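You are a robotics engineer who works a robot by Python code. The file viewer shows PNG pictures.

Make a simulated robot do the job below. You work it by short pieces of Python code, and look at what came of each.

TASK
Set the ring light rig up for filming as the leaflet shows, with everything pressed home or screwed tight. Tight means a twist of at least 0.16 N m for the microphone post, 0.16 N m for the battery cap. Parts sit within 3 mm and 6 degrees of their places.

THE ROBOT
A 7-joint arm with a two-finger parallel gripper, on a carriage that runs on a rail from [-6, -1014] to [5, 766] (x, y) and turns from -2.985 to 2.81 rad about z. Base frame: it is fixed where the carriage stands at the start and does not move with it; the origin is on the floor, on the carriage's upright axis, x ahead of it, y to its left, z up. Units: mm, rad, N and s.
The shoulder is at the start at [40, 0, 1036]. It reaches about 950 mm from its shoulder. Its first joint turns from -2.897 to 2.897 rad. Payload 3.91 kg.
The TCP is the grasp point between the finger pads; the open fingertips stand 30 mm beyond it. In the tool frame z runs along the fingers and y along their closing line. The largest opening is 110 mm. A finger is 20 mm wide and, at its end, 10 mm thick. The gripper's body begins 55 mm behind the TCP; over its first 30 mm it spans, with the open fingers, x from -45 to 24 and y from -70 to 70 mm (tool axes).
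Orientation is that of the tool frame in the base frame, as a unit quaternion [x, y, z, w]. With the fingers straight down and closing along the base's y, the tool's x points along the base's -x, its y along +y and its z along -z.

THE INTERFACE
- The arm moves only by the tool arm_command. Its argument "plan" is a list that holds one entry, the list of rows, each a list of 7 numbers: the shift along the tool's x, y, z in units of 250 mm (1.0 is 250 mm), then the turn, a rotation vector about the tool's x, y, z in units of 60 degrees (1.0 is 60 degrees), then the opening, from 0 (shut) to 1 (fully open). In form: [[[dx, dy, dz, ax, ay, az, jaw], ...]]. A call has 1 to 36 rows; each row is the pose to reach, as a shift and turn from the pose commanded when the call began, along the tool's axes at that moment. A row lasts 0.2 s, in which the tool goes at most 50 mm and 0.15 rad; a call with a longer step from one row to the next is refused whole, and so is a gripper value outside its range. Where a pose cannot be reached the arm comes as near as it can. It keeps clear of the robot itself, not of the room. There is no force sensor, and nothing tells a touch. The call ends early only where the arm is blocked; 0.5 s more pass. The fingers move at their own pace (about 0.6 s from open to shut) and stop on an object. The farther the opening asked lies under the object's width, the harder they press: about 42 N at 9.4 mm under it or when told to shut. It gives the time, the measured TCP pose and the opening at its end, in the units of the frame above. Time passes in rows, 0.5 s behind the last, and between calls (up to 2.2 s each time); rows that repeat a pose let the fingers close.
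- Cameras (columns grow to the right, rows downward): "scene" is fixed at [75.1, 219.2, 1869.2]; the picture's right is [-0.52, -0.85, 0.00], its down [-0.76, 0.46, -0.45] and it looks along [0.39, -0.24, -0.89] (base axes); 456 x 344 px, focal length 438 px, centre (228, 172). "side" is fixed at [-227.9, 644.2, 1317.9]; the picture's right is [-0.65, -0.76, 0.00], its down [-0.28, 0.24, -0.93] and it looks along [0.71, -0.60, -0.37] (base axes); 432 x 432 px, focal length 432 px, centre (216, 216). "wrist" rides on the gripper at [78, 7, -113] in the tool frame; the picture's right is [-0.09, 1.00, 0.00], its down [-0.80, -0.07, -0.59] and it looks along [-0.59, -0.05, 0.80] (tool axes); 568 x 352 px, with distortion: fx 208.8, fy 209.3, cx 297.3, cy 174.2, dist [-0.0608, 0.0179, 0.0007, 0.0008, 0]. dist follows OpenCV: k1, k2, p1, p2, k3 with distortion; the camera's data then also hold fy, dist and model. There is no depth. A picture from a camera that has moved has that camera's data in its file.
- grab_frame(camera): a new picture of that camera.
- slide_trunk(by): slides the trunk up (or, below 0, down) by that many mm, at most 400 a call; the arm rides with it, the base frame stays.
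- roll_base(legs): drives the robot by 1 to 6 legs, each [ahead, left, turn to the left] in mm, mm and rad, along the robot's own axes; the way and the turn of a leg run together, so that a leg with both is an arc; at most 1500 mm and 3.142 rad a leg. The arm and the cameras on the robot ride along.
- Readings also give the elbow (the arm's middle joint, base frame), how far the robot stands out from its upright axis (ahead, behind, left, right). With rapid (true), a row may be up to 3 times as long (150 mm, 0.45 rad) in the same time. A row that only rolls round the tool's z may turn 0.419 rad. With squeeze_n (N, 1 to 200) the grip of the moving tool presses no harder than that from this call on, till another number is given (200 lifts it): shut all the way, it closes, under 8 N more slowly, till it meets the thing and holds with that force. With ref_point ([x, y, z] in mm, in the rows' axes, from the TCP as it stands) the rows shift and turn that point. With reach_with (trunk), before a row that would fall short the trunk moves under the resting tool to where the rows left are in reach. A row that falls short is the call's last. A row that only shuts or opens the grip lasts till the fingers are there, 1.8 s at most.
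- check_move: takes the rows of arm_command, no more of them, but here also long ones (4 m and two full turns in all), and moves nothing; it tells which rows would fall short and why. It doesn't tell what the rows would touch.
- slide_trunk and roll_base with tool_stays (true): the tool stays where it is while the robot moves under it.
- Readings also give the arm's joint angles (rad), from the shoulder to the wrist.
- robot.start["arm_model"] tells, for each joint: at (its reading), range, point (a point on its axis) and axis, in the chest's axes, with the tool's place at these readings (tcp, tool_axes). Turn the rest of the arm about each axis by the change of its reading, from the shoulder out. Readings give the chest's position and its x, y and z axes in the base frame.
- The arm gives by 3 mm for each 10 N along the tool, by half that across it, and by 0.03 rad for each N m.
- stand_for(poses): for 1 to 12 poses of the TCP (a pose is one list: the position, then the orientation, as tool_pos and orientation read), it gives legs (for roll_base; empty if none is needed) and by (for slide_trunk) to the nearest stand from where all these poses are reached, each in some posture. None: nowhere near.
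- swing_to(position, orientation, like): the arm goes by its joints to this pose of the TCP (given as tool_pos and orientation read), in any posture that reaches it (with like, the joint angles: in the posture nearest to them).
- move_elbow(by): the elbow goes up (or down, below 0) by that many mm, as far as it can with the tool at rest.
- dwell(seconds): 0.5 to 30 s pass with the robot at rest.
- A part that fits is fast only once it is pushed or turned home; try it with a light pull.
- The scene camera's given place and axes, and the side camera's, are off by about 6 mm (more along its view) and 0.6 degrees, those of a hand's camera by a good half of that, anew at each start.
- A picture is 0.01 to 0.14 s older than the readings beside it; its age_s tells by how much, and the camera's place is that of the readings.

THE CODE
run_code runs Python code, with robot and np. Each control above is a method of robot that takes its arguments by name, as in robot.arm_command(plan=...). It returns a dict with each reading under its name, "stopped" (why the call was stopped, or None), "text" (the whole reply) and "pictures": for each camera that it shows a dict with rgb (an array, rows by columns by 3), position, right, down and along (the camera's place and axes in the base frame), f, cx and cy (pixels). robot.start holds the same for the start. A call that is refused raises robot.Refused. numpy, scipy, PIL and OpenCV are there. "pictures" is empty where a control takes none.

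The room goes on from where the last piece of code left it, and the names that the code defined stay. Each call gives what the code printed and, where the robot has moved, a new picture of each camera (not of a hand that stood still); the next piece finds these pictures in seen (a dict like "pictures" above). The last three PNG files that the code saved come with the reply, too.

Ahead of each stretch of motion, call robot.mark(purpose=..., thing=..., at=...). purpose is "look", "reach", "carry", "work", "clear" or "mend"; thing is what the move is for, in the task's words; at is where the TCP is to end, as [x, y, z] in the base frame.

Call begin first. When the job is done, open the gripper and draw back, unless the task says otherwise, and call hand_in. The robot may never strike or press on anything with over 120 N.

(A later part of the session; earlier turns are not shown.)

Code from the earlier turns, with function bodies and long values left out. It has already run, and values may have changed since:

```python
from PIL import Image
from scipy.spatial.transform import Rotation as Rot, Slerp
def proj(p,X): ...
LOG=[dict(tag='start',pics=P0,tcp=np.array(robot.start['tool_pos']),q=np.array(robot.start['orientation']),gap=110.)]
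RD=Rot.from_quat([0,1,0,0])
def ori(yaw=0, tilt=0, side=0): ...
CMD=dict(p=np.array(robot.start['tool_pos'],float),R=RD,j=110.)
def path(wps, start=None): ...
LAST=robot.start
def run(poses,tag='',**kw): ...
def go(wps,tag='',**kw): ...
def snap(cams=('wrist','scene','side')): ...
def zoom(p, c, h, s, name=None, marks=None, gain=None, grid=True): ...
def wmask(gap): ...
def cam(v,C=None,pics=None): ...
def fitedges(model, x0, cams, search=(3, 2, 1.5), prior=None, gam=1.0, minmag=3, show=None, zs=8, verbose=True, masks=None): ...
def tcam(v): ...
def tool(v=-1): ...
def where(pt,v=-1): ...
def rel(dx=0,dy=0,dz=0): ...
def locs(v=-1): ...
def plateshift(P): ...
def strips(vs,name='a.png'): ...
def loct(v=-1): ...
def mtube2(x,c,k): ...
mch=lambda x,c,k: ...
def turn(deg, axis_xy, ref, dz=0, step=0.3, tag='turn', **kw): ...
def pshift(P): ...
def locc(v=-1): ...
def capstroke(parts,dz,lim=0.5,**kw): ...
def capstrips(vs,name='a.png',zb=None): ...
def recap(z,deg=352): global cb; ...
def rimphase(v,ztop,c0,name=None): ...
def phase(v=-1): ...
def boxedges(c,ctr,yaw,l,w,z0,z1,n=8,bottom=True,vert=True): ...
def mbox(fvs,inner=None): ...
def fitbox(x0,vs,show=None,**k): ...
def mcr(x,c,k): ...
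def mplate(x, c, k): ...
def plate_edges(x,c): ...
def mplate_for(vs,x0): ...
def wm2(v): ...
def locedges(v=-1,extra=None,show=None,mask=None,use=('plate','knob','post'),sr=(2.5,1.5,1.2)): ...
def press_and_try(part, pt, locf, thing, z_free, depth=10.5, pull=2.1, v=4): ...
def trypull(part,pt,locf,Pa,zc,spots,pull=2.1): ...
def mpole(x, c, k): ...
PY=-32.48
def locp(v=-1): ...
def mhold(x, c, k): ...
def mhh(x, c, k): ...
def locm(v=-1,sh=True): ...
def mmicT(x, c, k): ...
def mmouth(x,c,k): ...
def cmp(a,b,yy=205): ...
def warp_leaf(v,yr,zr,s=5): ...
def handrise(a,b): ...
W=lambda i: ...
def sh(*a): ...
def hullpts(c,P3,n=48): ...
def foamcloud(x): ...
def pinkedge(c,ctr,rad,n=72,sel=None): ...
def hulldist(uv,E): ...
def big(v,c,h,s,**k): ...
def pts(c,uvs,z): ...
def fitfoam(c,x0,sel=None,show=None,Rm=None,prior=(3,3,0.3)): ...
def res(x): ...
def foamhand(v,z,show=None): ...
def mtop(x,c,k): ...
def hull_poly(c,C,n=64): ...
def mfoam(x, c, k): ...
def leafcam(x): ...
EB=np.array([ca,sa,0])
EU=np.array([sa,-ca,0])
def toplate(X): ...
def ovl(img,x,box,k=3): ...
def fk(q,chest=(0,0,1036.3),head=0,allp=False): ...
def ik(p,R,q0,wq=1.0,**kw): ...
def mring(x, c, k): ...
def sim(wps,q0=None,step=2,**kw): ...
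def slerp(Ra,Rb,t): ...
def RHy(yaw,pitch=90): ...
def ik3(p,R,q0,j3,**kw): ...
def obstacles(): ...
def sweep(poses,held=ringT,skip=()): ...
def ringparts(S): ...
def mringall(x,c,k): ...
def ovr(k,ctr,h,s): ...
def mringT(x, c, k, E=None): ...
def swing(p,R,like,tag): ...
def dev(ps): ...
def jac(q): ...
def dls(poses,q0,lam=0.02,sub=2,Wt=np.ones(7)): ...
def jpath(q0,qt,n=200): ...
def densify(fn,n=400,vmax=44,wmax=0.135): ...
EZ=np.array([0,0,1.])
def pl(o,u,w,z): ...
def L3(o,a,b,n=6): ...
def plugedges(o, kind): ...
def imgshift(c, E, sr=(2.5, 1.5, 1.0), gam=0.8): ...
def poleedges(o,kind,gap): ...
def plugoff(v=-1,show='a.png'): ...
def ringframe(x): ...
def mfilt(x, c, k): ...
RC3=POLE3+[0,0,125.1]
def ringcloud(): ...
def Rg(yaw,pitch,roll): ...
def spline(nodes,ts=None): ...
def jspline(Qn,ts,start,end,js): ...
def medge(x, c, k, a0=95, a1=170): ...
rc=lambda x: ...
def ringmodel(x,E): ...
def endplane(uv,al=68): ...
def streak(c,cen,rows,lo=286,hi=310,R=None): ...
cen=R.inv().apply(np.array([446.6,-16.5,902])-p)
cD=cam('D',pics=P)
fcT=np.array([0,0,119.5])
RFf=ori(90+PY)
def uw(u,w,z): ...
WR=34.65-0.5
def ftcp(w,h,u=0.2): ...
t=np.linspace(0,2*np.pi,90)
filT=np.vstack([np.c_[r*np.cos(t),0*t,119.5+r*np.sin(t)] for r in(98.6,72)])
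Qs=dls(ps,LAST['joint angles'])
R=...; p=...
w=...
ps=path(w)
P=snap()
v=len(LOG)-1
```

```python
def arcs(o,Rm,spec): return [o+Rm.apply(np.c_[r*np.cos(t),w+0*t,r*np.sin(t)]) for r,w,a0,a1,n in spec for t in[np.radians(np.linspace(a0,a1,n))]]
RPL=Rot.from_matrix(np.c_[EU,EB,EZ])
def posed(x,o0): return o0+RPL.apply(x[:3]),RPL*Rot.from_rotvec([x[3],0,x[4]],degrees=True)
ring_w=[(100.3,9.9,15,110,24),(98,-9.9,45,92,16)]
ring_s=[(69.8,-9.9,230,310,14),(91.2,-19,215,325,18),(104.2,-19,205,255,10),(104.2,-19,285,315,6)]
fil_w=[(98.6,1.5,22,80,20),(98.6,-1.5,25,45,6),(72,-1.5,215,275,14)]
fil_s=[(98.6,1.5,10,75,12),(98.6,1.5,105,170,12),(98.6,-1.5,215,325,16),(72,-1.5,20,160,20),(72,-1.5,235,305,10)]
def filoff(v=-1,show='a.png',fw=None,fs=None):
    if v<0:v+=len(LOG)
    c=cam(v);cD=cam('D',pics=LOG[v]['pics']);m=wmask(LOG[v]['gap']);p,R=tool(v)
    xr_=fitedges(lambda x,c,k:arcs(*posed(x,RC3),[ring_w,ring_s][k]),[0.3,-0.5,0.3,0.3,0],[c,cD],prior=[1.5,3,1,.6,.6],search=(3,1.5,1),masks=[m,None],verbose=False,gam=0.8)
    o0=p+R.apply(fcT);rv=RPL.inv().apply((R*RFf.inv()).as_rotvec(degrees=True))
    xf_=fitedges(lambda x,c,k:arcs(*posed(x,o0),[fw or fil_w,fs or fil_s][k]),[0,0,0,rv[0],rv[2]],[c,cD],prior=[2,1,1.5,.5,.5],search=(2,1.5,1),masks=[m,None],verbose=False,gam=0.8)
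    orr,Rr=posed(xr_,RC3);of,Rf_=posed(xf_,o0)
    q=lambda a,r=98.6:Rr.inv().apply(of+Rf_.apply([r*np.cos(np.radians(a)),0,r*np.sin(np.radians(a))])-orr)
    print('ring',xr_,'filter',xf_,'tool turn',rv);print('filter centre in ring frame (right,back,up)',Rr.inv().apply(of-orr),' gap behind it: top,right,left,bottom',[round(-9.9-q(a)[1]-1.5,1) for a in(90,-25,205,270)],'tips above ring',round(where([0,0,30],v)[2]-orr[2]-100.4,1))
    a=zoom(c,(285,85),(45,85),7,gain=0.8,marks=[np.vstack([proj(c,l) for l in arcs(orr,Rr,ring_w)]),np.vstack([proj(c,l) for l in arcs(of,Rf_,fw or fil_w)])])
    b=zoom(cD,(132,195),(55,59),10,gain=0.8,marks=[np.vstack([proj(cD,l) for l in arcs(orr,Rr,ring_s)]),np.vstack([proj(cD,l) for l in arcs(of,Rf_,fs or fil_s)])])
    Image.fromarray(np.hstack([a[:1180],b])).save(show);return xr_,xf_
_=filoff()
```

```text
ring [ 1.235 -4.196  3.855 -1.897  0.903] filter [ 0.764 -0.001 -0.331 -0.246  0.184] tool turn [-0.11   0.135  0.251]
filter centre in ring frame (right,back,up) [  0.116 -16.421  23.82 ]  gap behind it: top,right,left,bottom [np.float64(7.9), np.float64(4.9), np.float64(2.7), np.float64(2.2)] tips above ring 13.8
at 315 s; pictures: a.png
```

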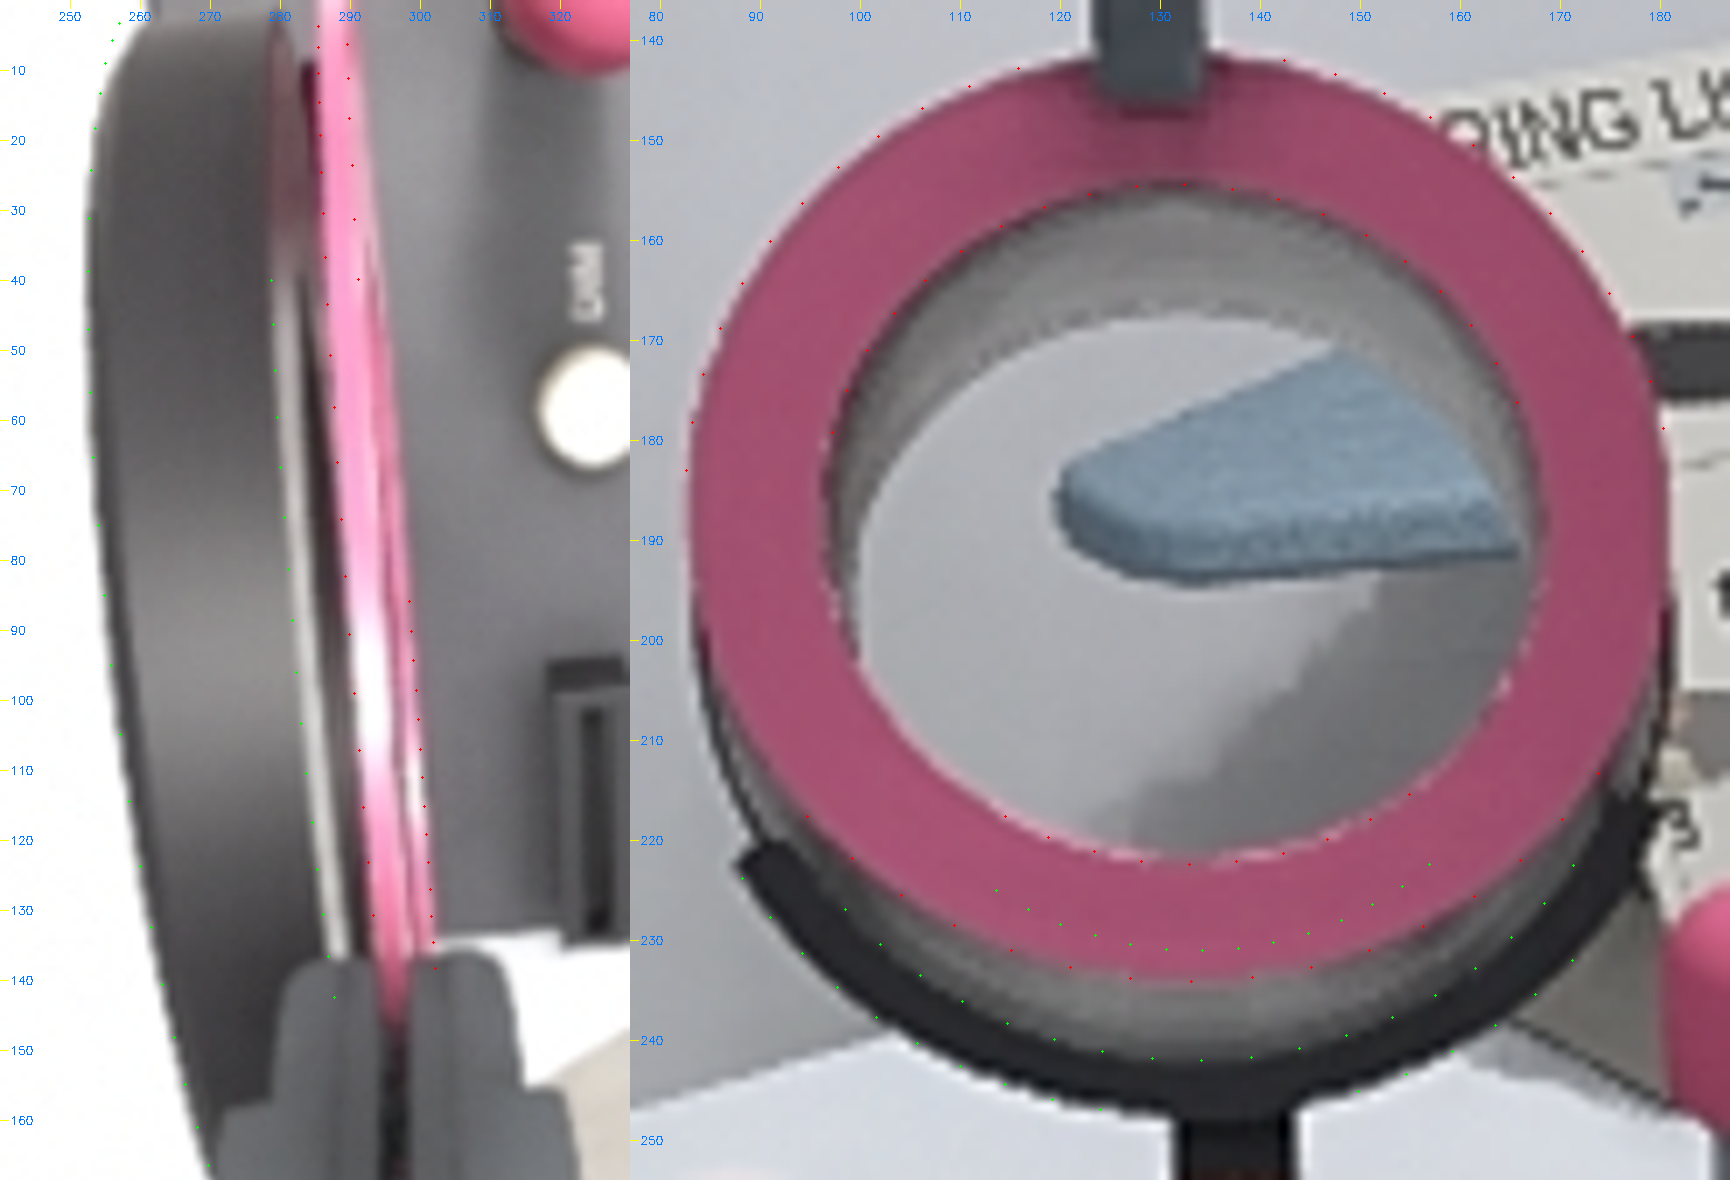

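```python
ring_s=[(91.2,-19,215,325,18),(104.2,-19,205,255,10),(104.2,-19,285,315,6)]
def ringw(x): return [(100.3,9.9+x[5],20,110,24),(98,-9.9+x[6],45,90,16),(69.8,-9.9,50,95,12)]
def filoff(v=-1,show='a.png',fw=None,fs=None,rw=None,xr0=None):
    if v<0:v+=len(LOG)
    c=cam(v);cD=cam('D',pics=LOG[v]['pics']);m=wmask(LOG[v]['gap']);p,R=tool(v);rw=rw or ringw
    xr_=fitedges(lambda x,c,k:arcs(*posed(x,RC3),[rw(x),ring_s][k]),xr0 if xr0 is not None else [0.3,-1,0.3,0.5,0,0,0.5],[c,cD],prior=[1.5,2,.5,.25,.6,.7,.5],search=(2,1.5,1),masks=[m,None],verbose=False,gam=0.8)
    o0=p+R.apply(fcT);rv=RPL.inv().apply((R*RFf.inv()).as_rotvec(degrees=True))
    xf_=fitedges(lambda x,c,k:arcs(*posed(x,o0),[fw or fil_w,fs or fil_s][k]),[0,0,0,rv[0],rv[2]],[c,cD],prior=[2,1,1.5,.5,.5],search=(2,1.5,1),masks=[m,None],verbose=False,gam=0.8)
    orr,Rr=posed(xr_,RC3);of,Rf_=posed(xf_,o0)
    q=lambda a,r=98.6:Rr.inv().apply(of+Rf_.apply([r*np.cos(np.radians(a)),0,r*np.sin(np.radians(a))])-orr)
    print('ring',xr_,'filter',xf_,'tool turn',rv);print('filter centre in ring frame (right,back,up)',Rr.inv().apply(of-orr),' gap behind it: top,right,left,bottom',[float(round(-9.9-q(a)[1]-1.5,1)) for a in(90,-25,205,270)],'tips above ring',round(where([0,0,30],v)[2]-orr[2]-100.4,1))
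    a=zoom(c,(285,85),(45,85),7,gain=0.8,marks=[np.vstack([proj(c,l) for l in arcs(orr,Rr,rw(xr_)+[(103,-10,-22,-22,1),(103,-18.4,-22,-22,1),(91.3,-18.4,-22,-22,1)])]),np.vstack([proj(c,l) for l in arcs(of,Rf_,fw or fil_w)])])
    b=zoom(cD,(132,195),(55,59),10,gain=0.8,marks=[np.vstack([proj(cD,l) for l in arcs(orr,Rr,ring_s)]),np.vstack([proj(cD,l) for l in arcs(of,Rf_,fs or fil_s)])])
    Image.fromarray(np.hstack([a[:1180],b])).save(show);return xr_,xf_
xr_,xf_=filoff()
c=cam(178);zoom(c,(285,25),(22,25),20,'b.png',gain=0.7,marks=[np.vstack([proj(c,l) for l in arcs(*posed(xr_,RC3),[(103.6,-10,-22,-22,1),(103.6,-18.4,-22,-22,1),(91.3,-18.4,-22,-22,1),(91.3,-16,-22,-22,1),(100.5,-15.6,-22,-22,1),(100.3,-9.4,-22,45,20)])])])
```

```text
ring [ 0.5   -0.249  1.051  0.377 -0.14   0.984  0.35 ] filter [ 0.764 -0.001 -0.331 -0.246  0.184] tool turn [-0.11   0.135  0.251]
filter centre in ring frame (right,back,up) [  1.152 -19.386  27.283]  gap behind it: top,right,left,bottom [6.9, 7.9, 8.9, 9.1] tips above ring 16.6
at 315 s; pictures: a.png, b.png
```

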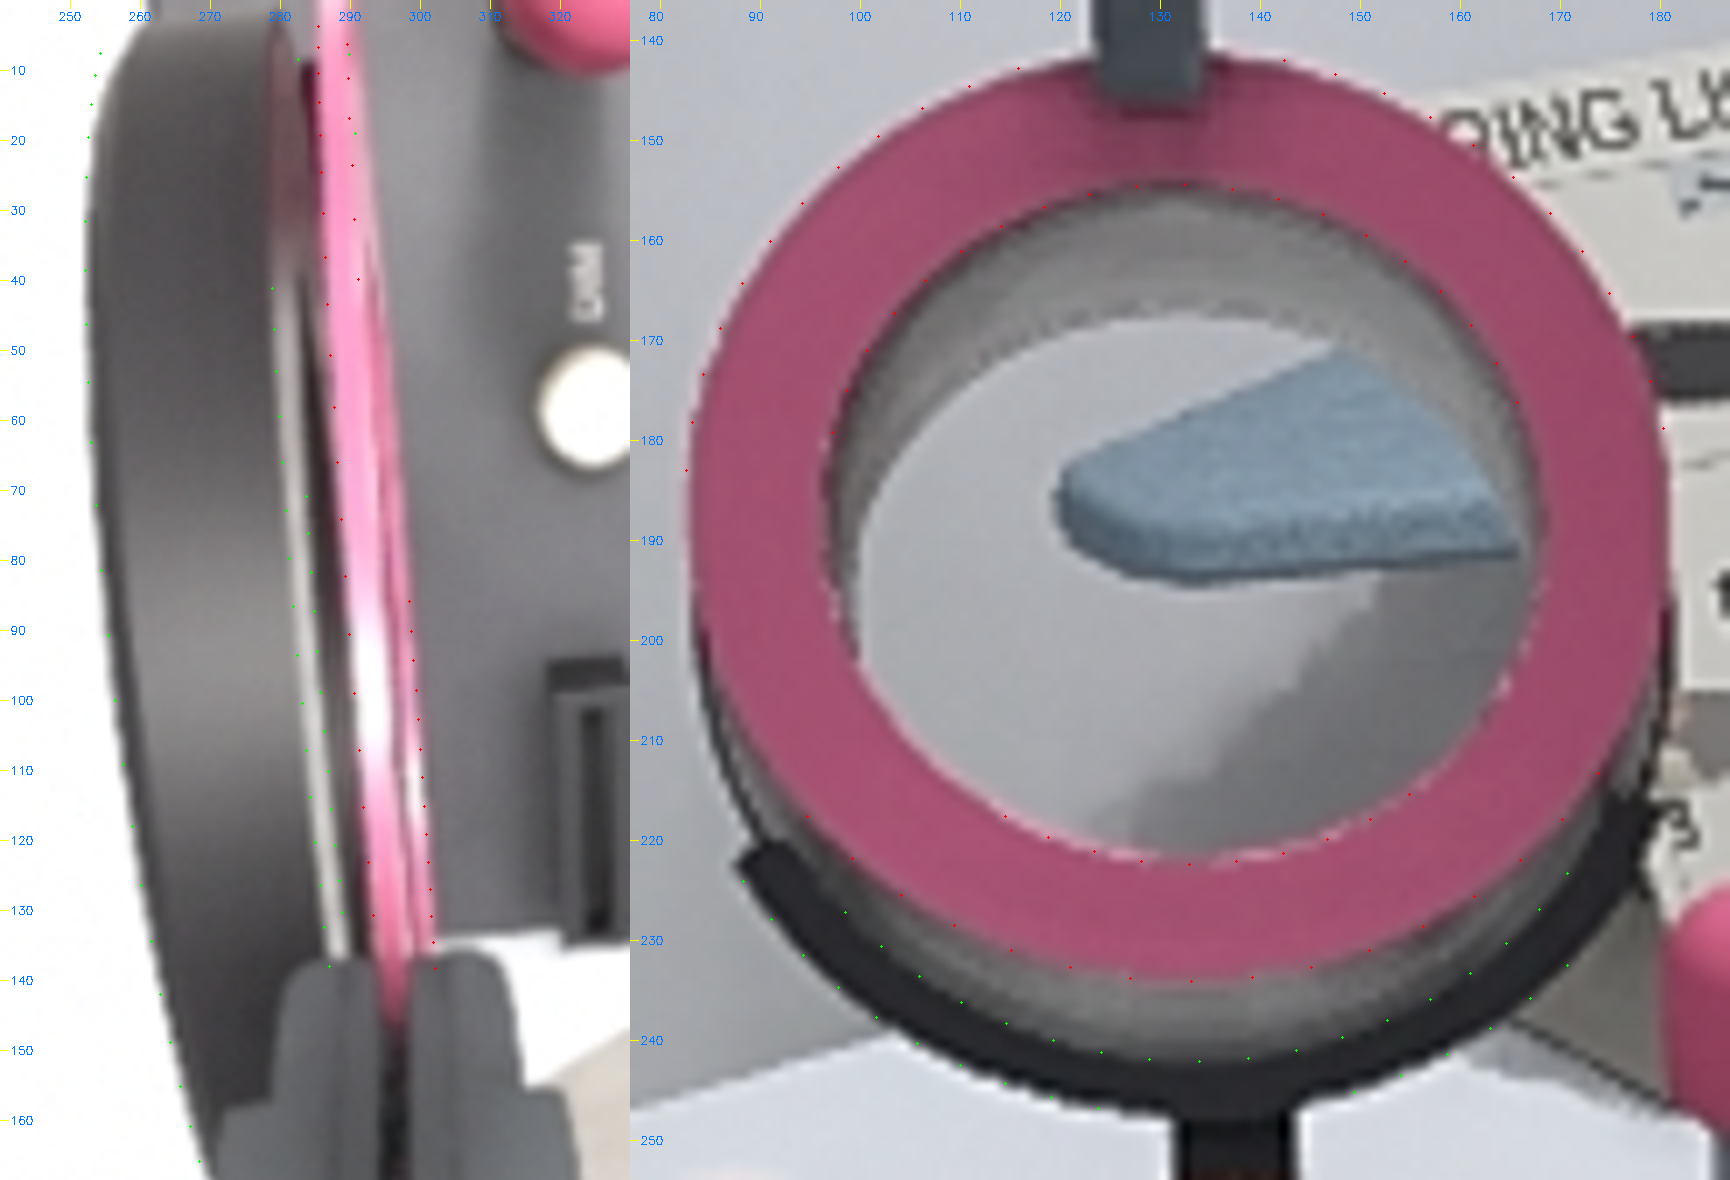

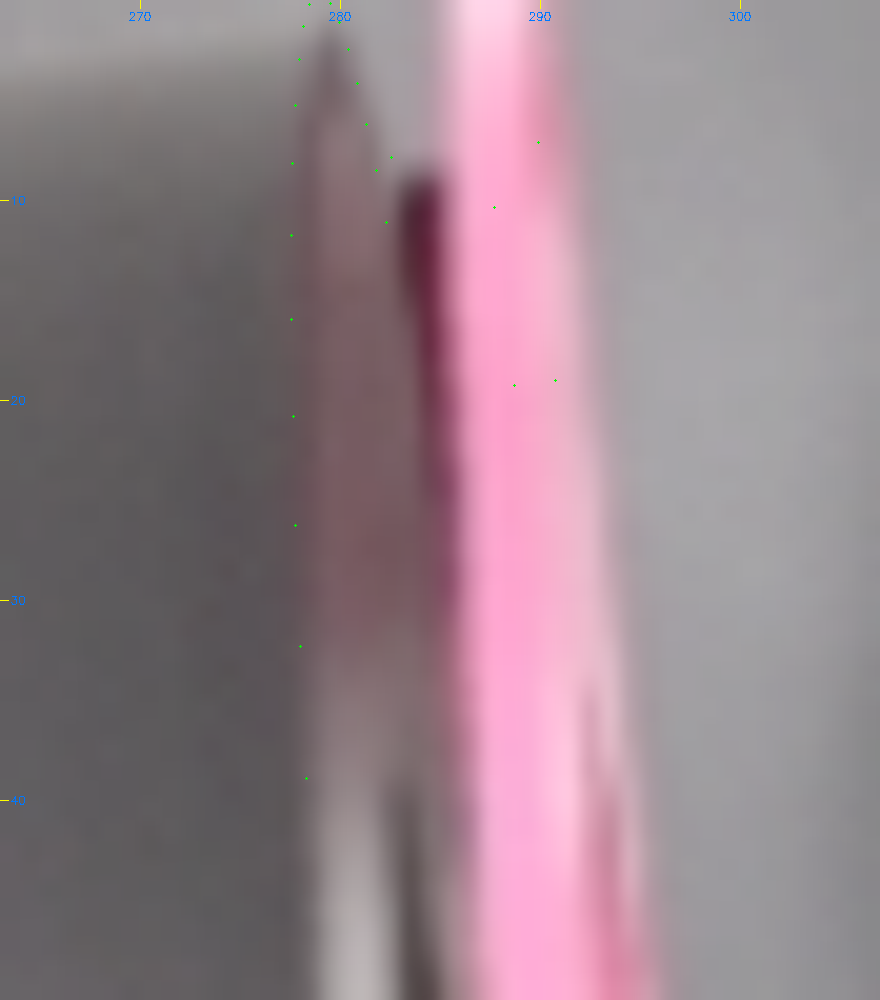

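```python
cen=CMD['p']+CMD['R'].apply(fcT)
Rn=Rot.from_rotvec(0.6*EU-0.3*EZ,degrees=True)*CMD['R'];cn=cen-0.9*EU+7.3*EB+[0,0,-4.5]
pn=cn-Rn.apply(fcT)
go([dict(p=pn,R=Rn,v=2.6,hold=1)],'filter to face')
P=snap();xr_,xf_=filoff(xr0=xr_)
c=cam(-1);zoom(c,(290,30),(25,30),18,'b.png',gain=0.7)
```

```text
[179] filter to face t=315.5 tcp=[ 519.1  227.3 1167.7] err=[ 0.027 -0.384 -1.793] rerr(deg)=[0.232 0.194 0.011] gap=1.3 stopped=None J=[-1.03, 0.468, -0.88, 1.339, 0.354, 1.491, -0.82]
ring [ 0.396  0.493  0.638  0.281 -0.357 -0.424 -1.492] filter [-0.071  0.161 -0.088 -0.018 -0.6  ] tool turn [ 0.381  0.112 -0.335]
filter centre in ring frame (right,back,up) [  0.054 -14.899  22.998]  gap behind it: top,right,left,bottom [3.0, 4.1, 3.3, 4.0] tips above ring 12.1
at 316 s; pictures: scene, wrist, side, a.png, b.png
```

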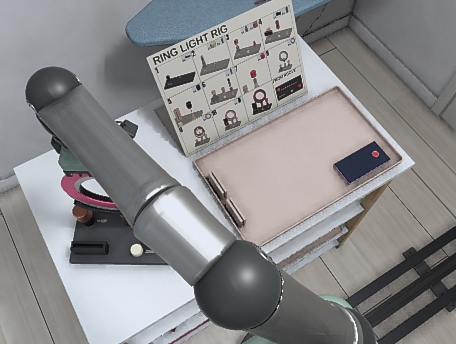

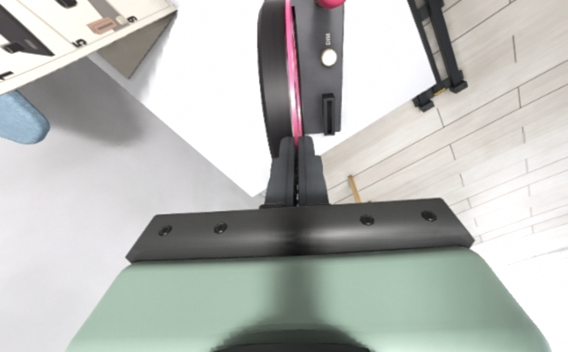

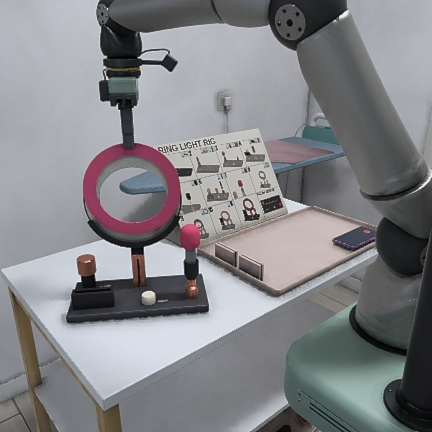

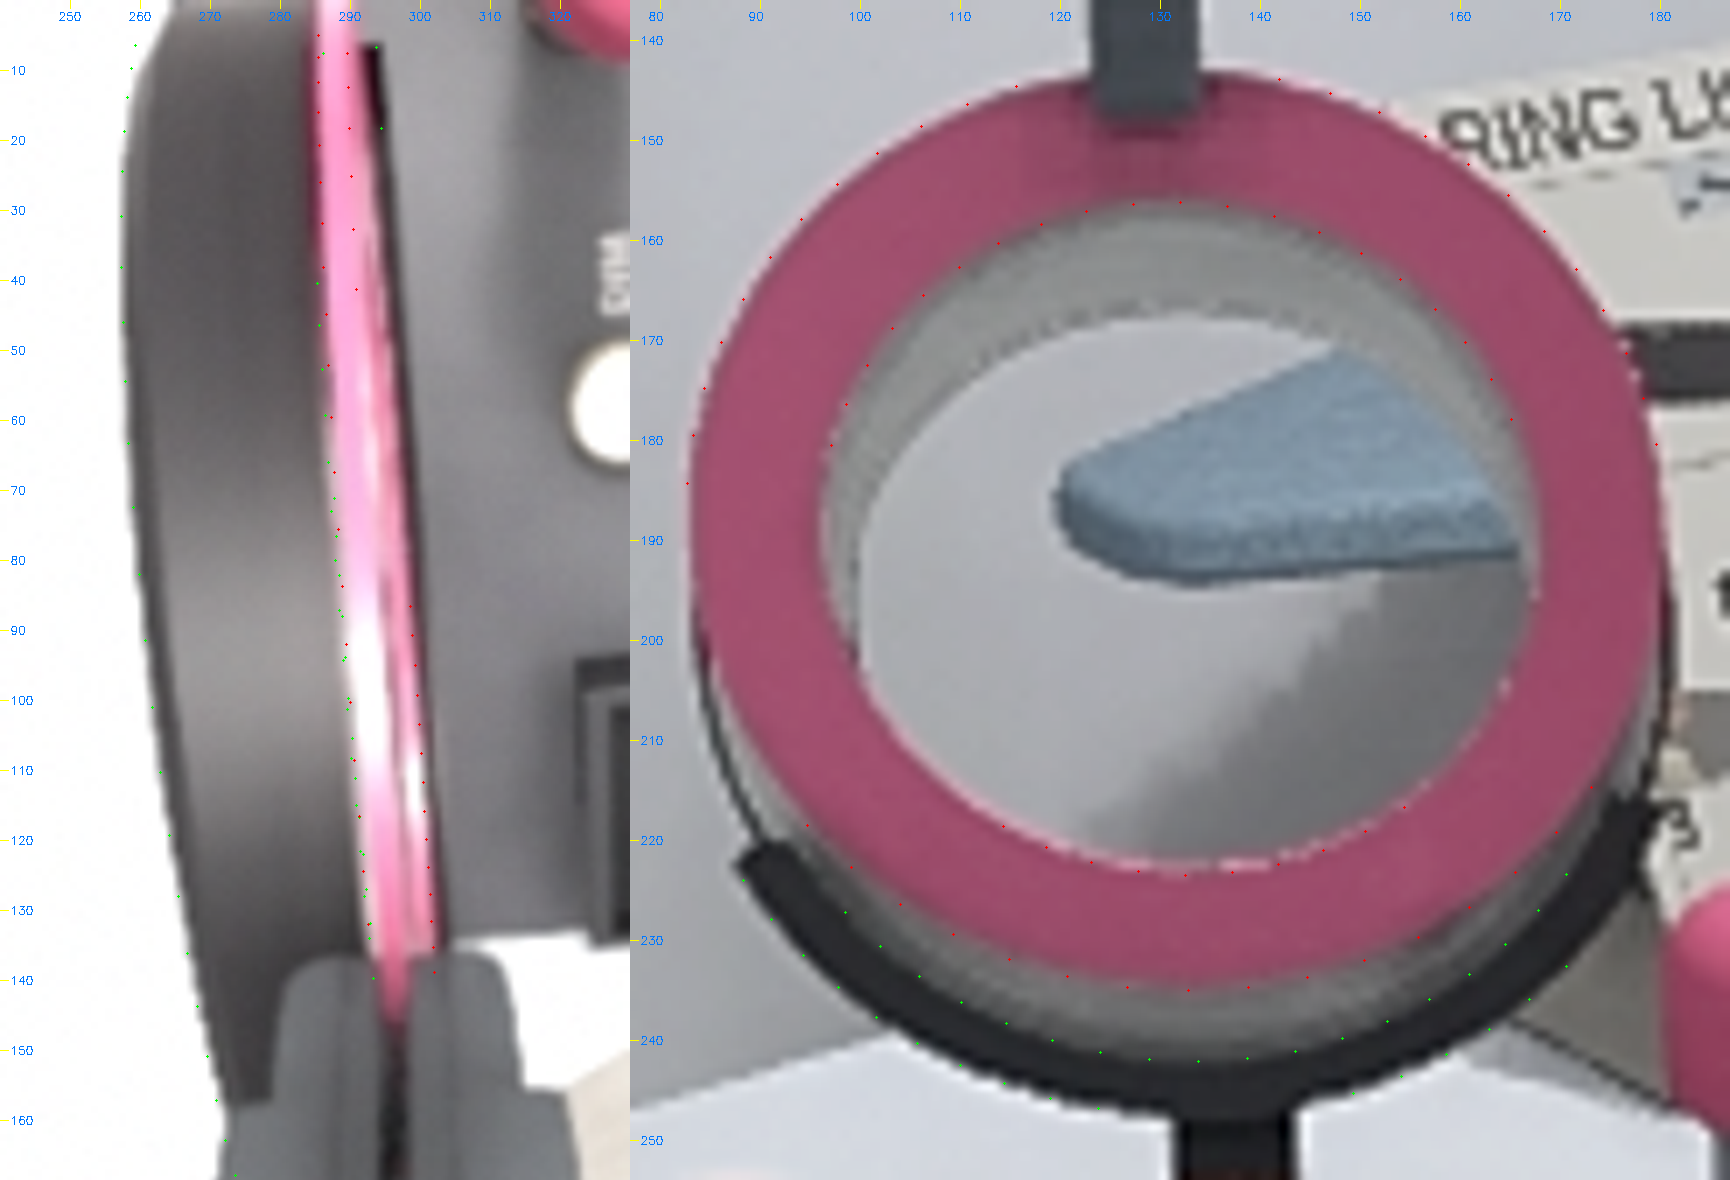

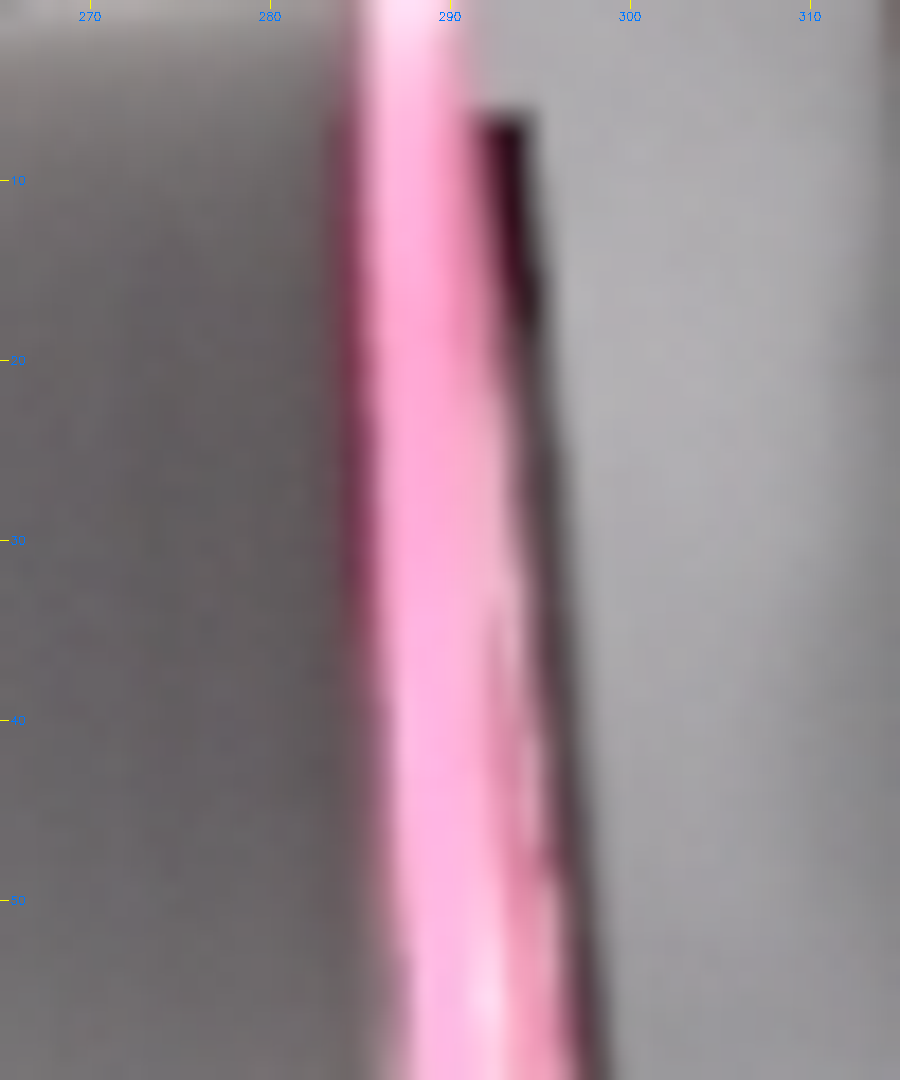

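```python
t=CMD['p']+1.9*EB
go([dict(p=t+[0,0,-1],v=1.2),dict(p=t+[0,0,-9.8],v=2.4)],'filter in')
P=snap();ringw2=lambda x:[(100.3,9.9+0.98,20,110,24),(104,-18.6,-30,-22,3)]
xr2,xf2=filoff(xr0=xr_,rw=ringw2)
c=cam(-1);Image.fromarray(np.hstack([zoom(c,(290,30),(25,30),12,gain=0.7),zoom(cam('D',pics=P),(130,152),(15,15),24,gain=0.7)])).save('b.png')
cD=cam('D',pics=P);Image.fromarray(np.hstack([zoom(cD,(94,220),(14,14),24,gain=0.7),zoom(cD,(174,216),(14,14),24,gain=0.7)])).save('c.png')
```

```text
[180] filter in t=317.0 tcp=[ 521.3  227.1 1160.7] err=[0.624 0.437 1.007] rerr(deg)=[0.287 0.094 0.011] gap=1.3 stopped=None J=[-1.025, 0.473, -0.874, 1.353, 0.358, 1.471, -0.826]
ring [ 0.428 -0.414  1.002  0.554 -0.408 -0.424 -1.492] filter [ 1.089 -0.592 -0.733 -0.014 -0.201] tool turn [ 0.408  0.198 -0.255]
filter centre in ring frame (right,back,up) [ -0.339 -13.001  14.353]  gap behind it: top,right,left,bottom [0.6, 1.7, 2.3, 2.6] tips above ring 4.1
at 317 s; pictures: scene, wrist, side, a.png, b.png, c.png
```

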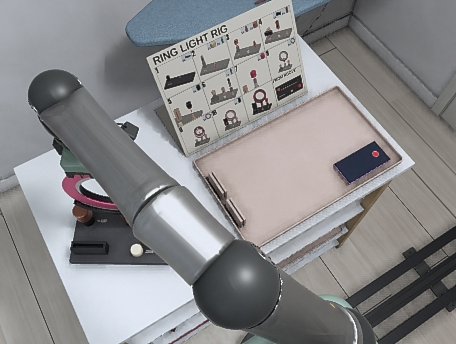

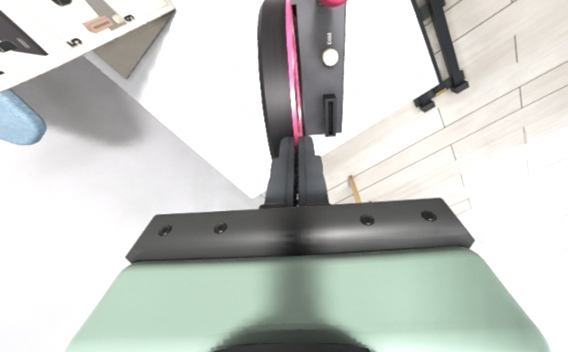

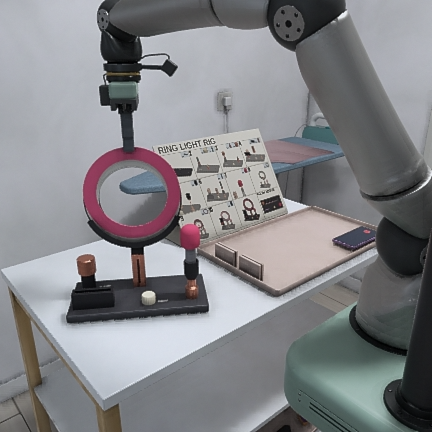

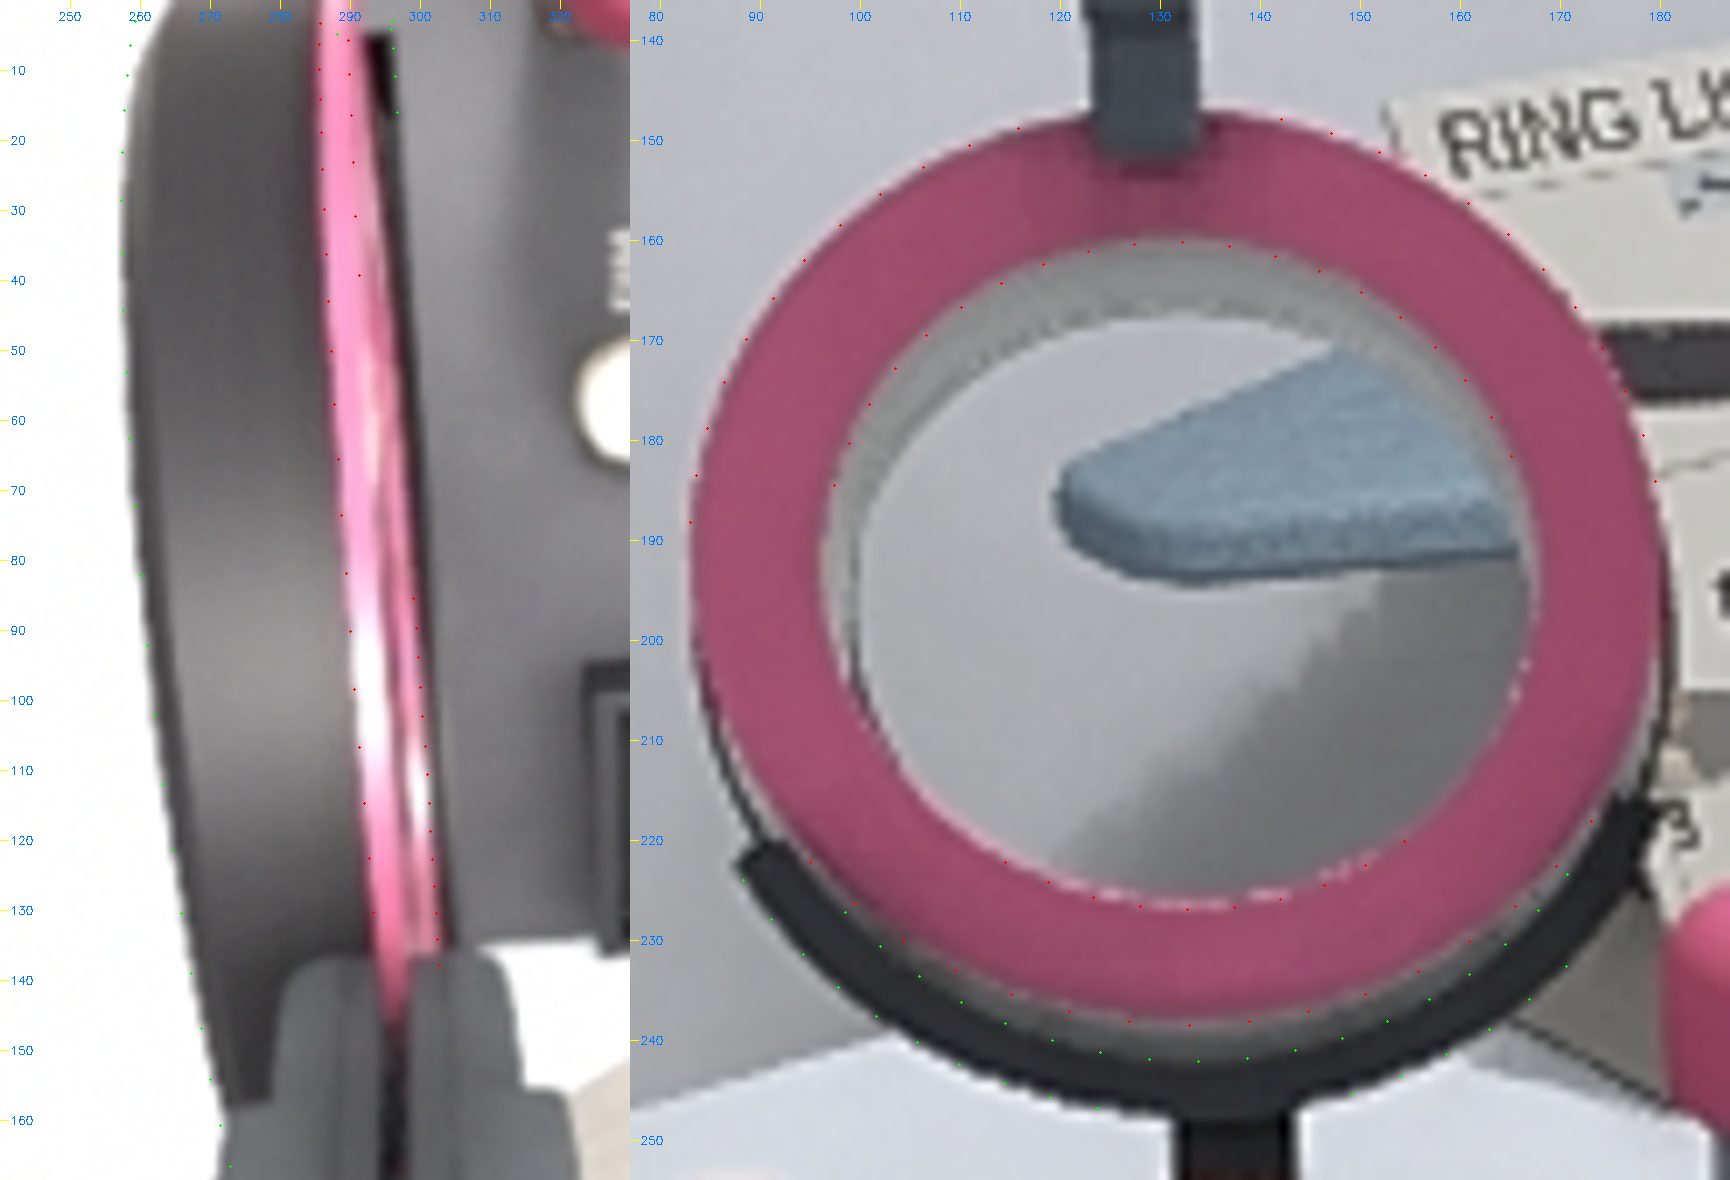

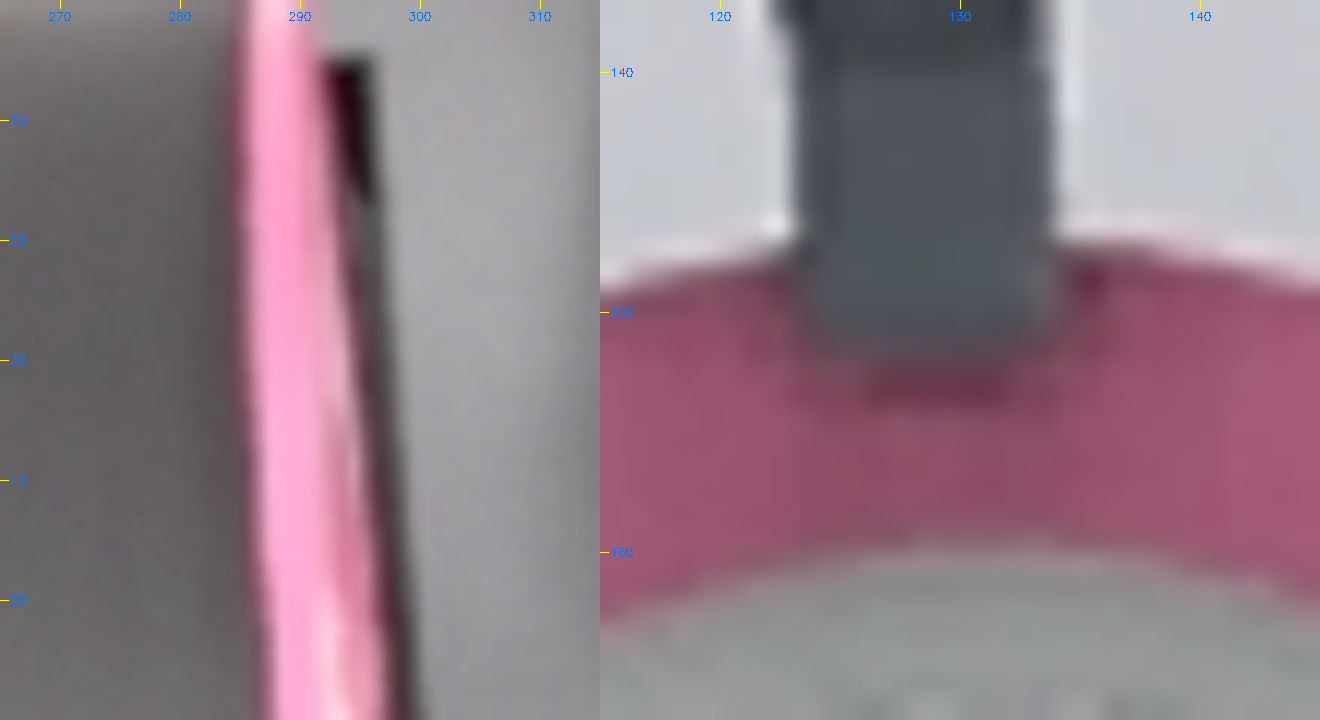

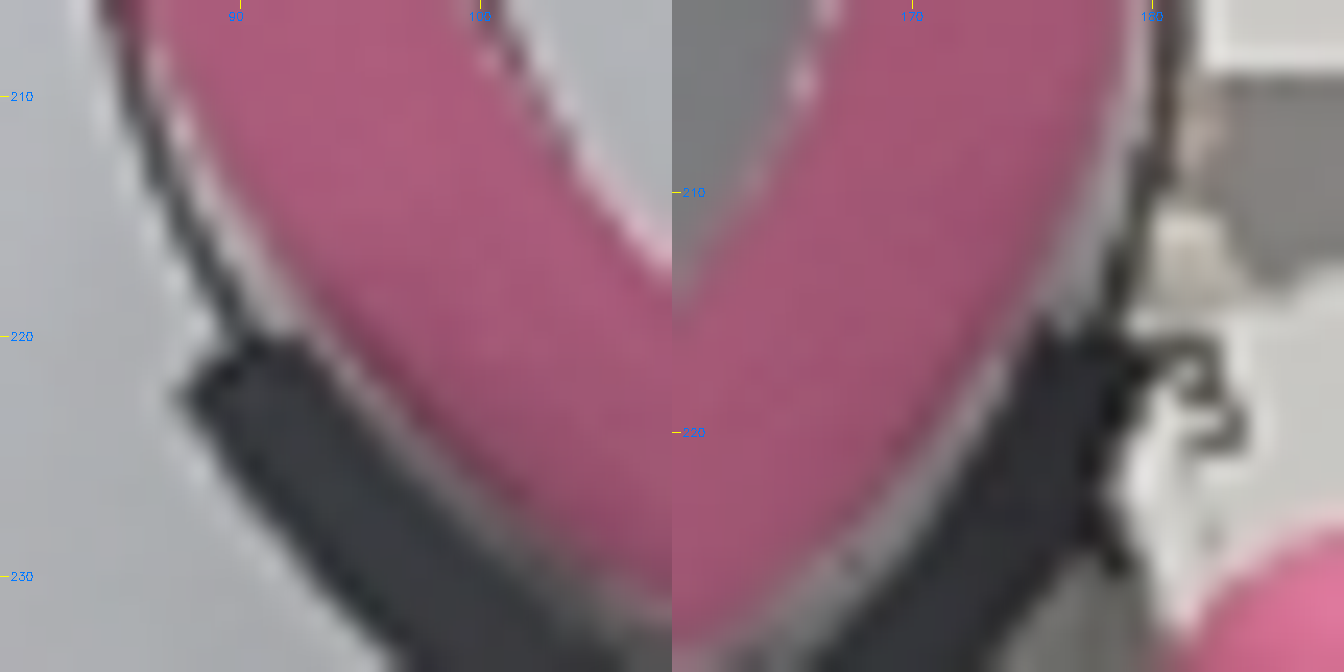

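```python
go([dict(p=rel(dz=-2.8)+0.4*EB,v=1.5)],'filter in2')
P=snap();xr2,xf2=filoff(xr0=xr_,rw=ringw2)
print('moved px',sh(LOG[180]['pics']['side'],P['side'],(130,151),(22,8)),'ring',sh(LOG[180]['pics']['side'],P['side'],(135,247),(20,6)))
c=cam(-1);Image.fromarray(np.hstack([zoom(c,(290,30),(25,30),12,gain=0.7),zoom(cam('D',pics=P),(130,152),(15,15),24,gain=0.7)])).save('b.png')
cD=cam('D',pics=P);Image.fromarray(np.hstack([zoom(cD,(94,220),(14,14),24,gain=0.7),zoom(cD,(174,216),(14,14),24,gain=0.7)])).save('a.png')
```

```text
[181] filter in2 t=317.7 tcp=[ 520.9  226.8 1157.5] err=[-0.113  0.352  0.607] rerr(deg)=[0.287 0.094 0.011] gap=1.3 stopped=None J=[-1.026, 0.473, -0.873, 1.36, 0.358, 1.466, -0.826]
ring [ 0.355 -0.269  0.932  0.5   -0.474 -0.424 -1.492] filter [ 0.687 -0.601 -0.372 -0.056 -0.178] tool turn [ 0.332  0.148 -0.275]
filter centre in ring frame (right,back,up) [ -0.412 -13.173  12.334]  gap behind it: top,right,left,bottom [0.8, 1.7, 2.6, 2.7] tips above ring 1.7
moved px [0.101 1.034 0.999] ring [ 0.021 -0.011  1.   ]
at 318 s; pictures: scene, wrist, side, b.png, a.png
```

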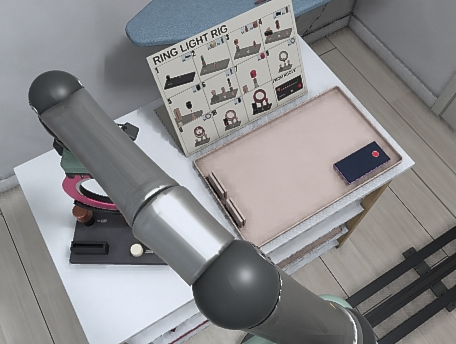

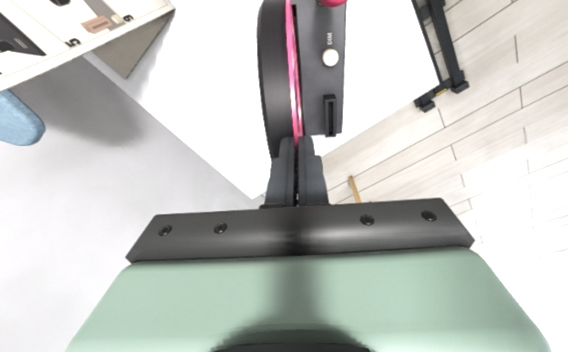

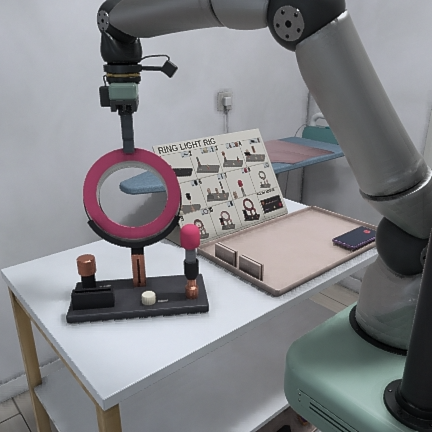

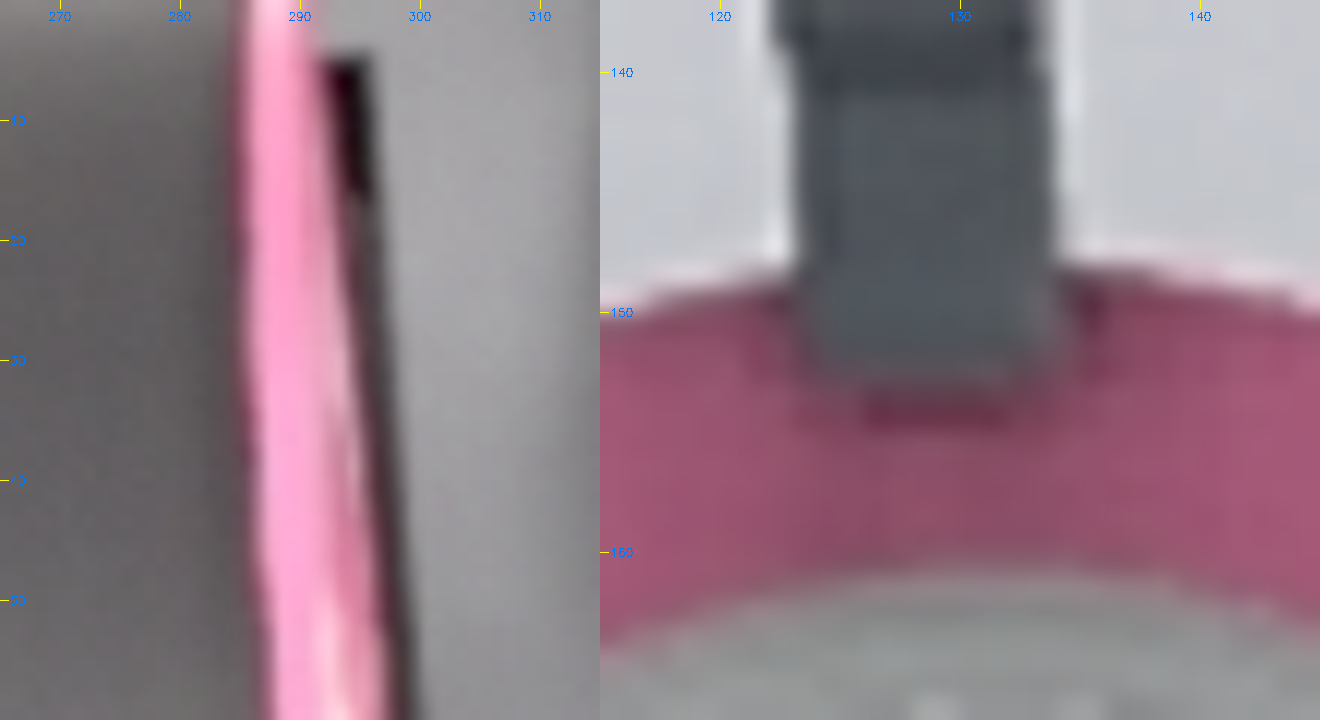

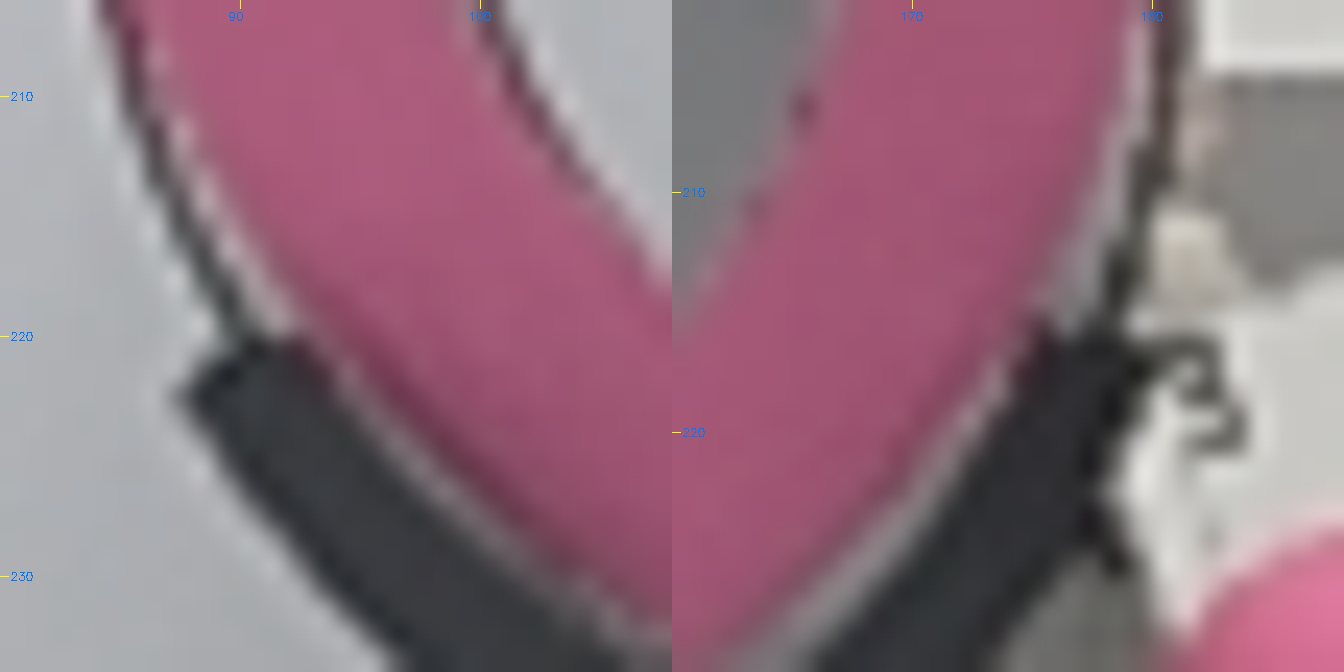

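```python
tipc=CMD['p']+CMD['R'].apply([0,0,30]);Rn=Rot.from_rotvec(0.55*EU-0.25*EZ,degrees=True)*CMD['R']
go([dict(p=tipc+0.2*EB+[0,0,-0.5]-Rn.apply([0,0,30]),R=Rn,w=0.006)],'filter tilt')
P=snap();xr2,xf2=filoff(xr0=xr_,rw=ringw2)
Image.fromarray(np.hstack([zoom(cam(k),(295,70),(15,70),9,gain=0.7) for k in(179,180,181,182)])).save('b.png')
```

```text
[182] filter tilt t=318.3 tcp=[ 520.1  226.  1155.2] err=[-0.84  -0.497 -1.189] rerr(deg)=[0.19  0.081 0.005] gap=1.3 stopped=None J=[-1.037, 0.469, -0.878, 1.37, 0.347, 1.45, -0.815]
ring [ 0.272  0.029  0.835  0.554 -0.41  -0.424 -1.492] filter [-0.211 -1.86   0.826 -0.042 -0.244] tool turn [ 1.025  0.093 -0.577]
filter centre in ring frame (right,back,up) [  0.074 -13.586  11.021]  gap behind it: top,right,left,bottom [1.2, 2.4, 2.9, 3.2] tips above ring -0.9
at 318 s; pictures: scene, wrist, side, a.png, b.png
```

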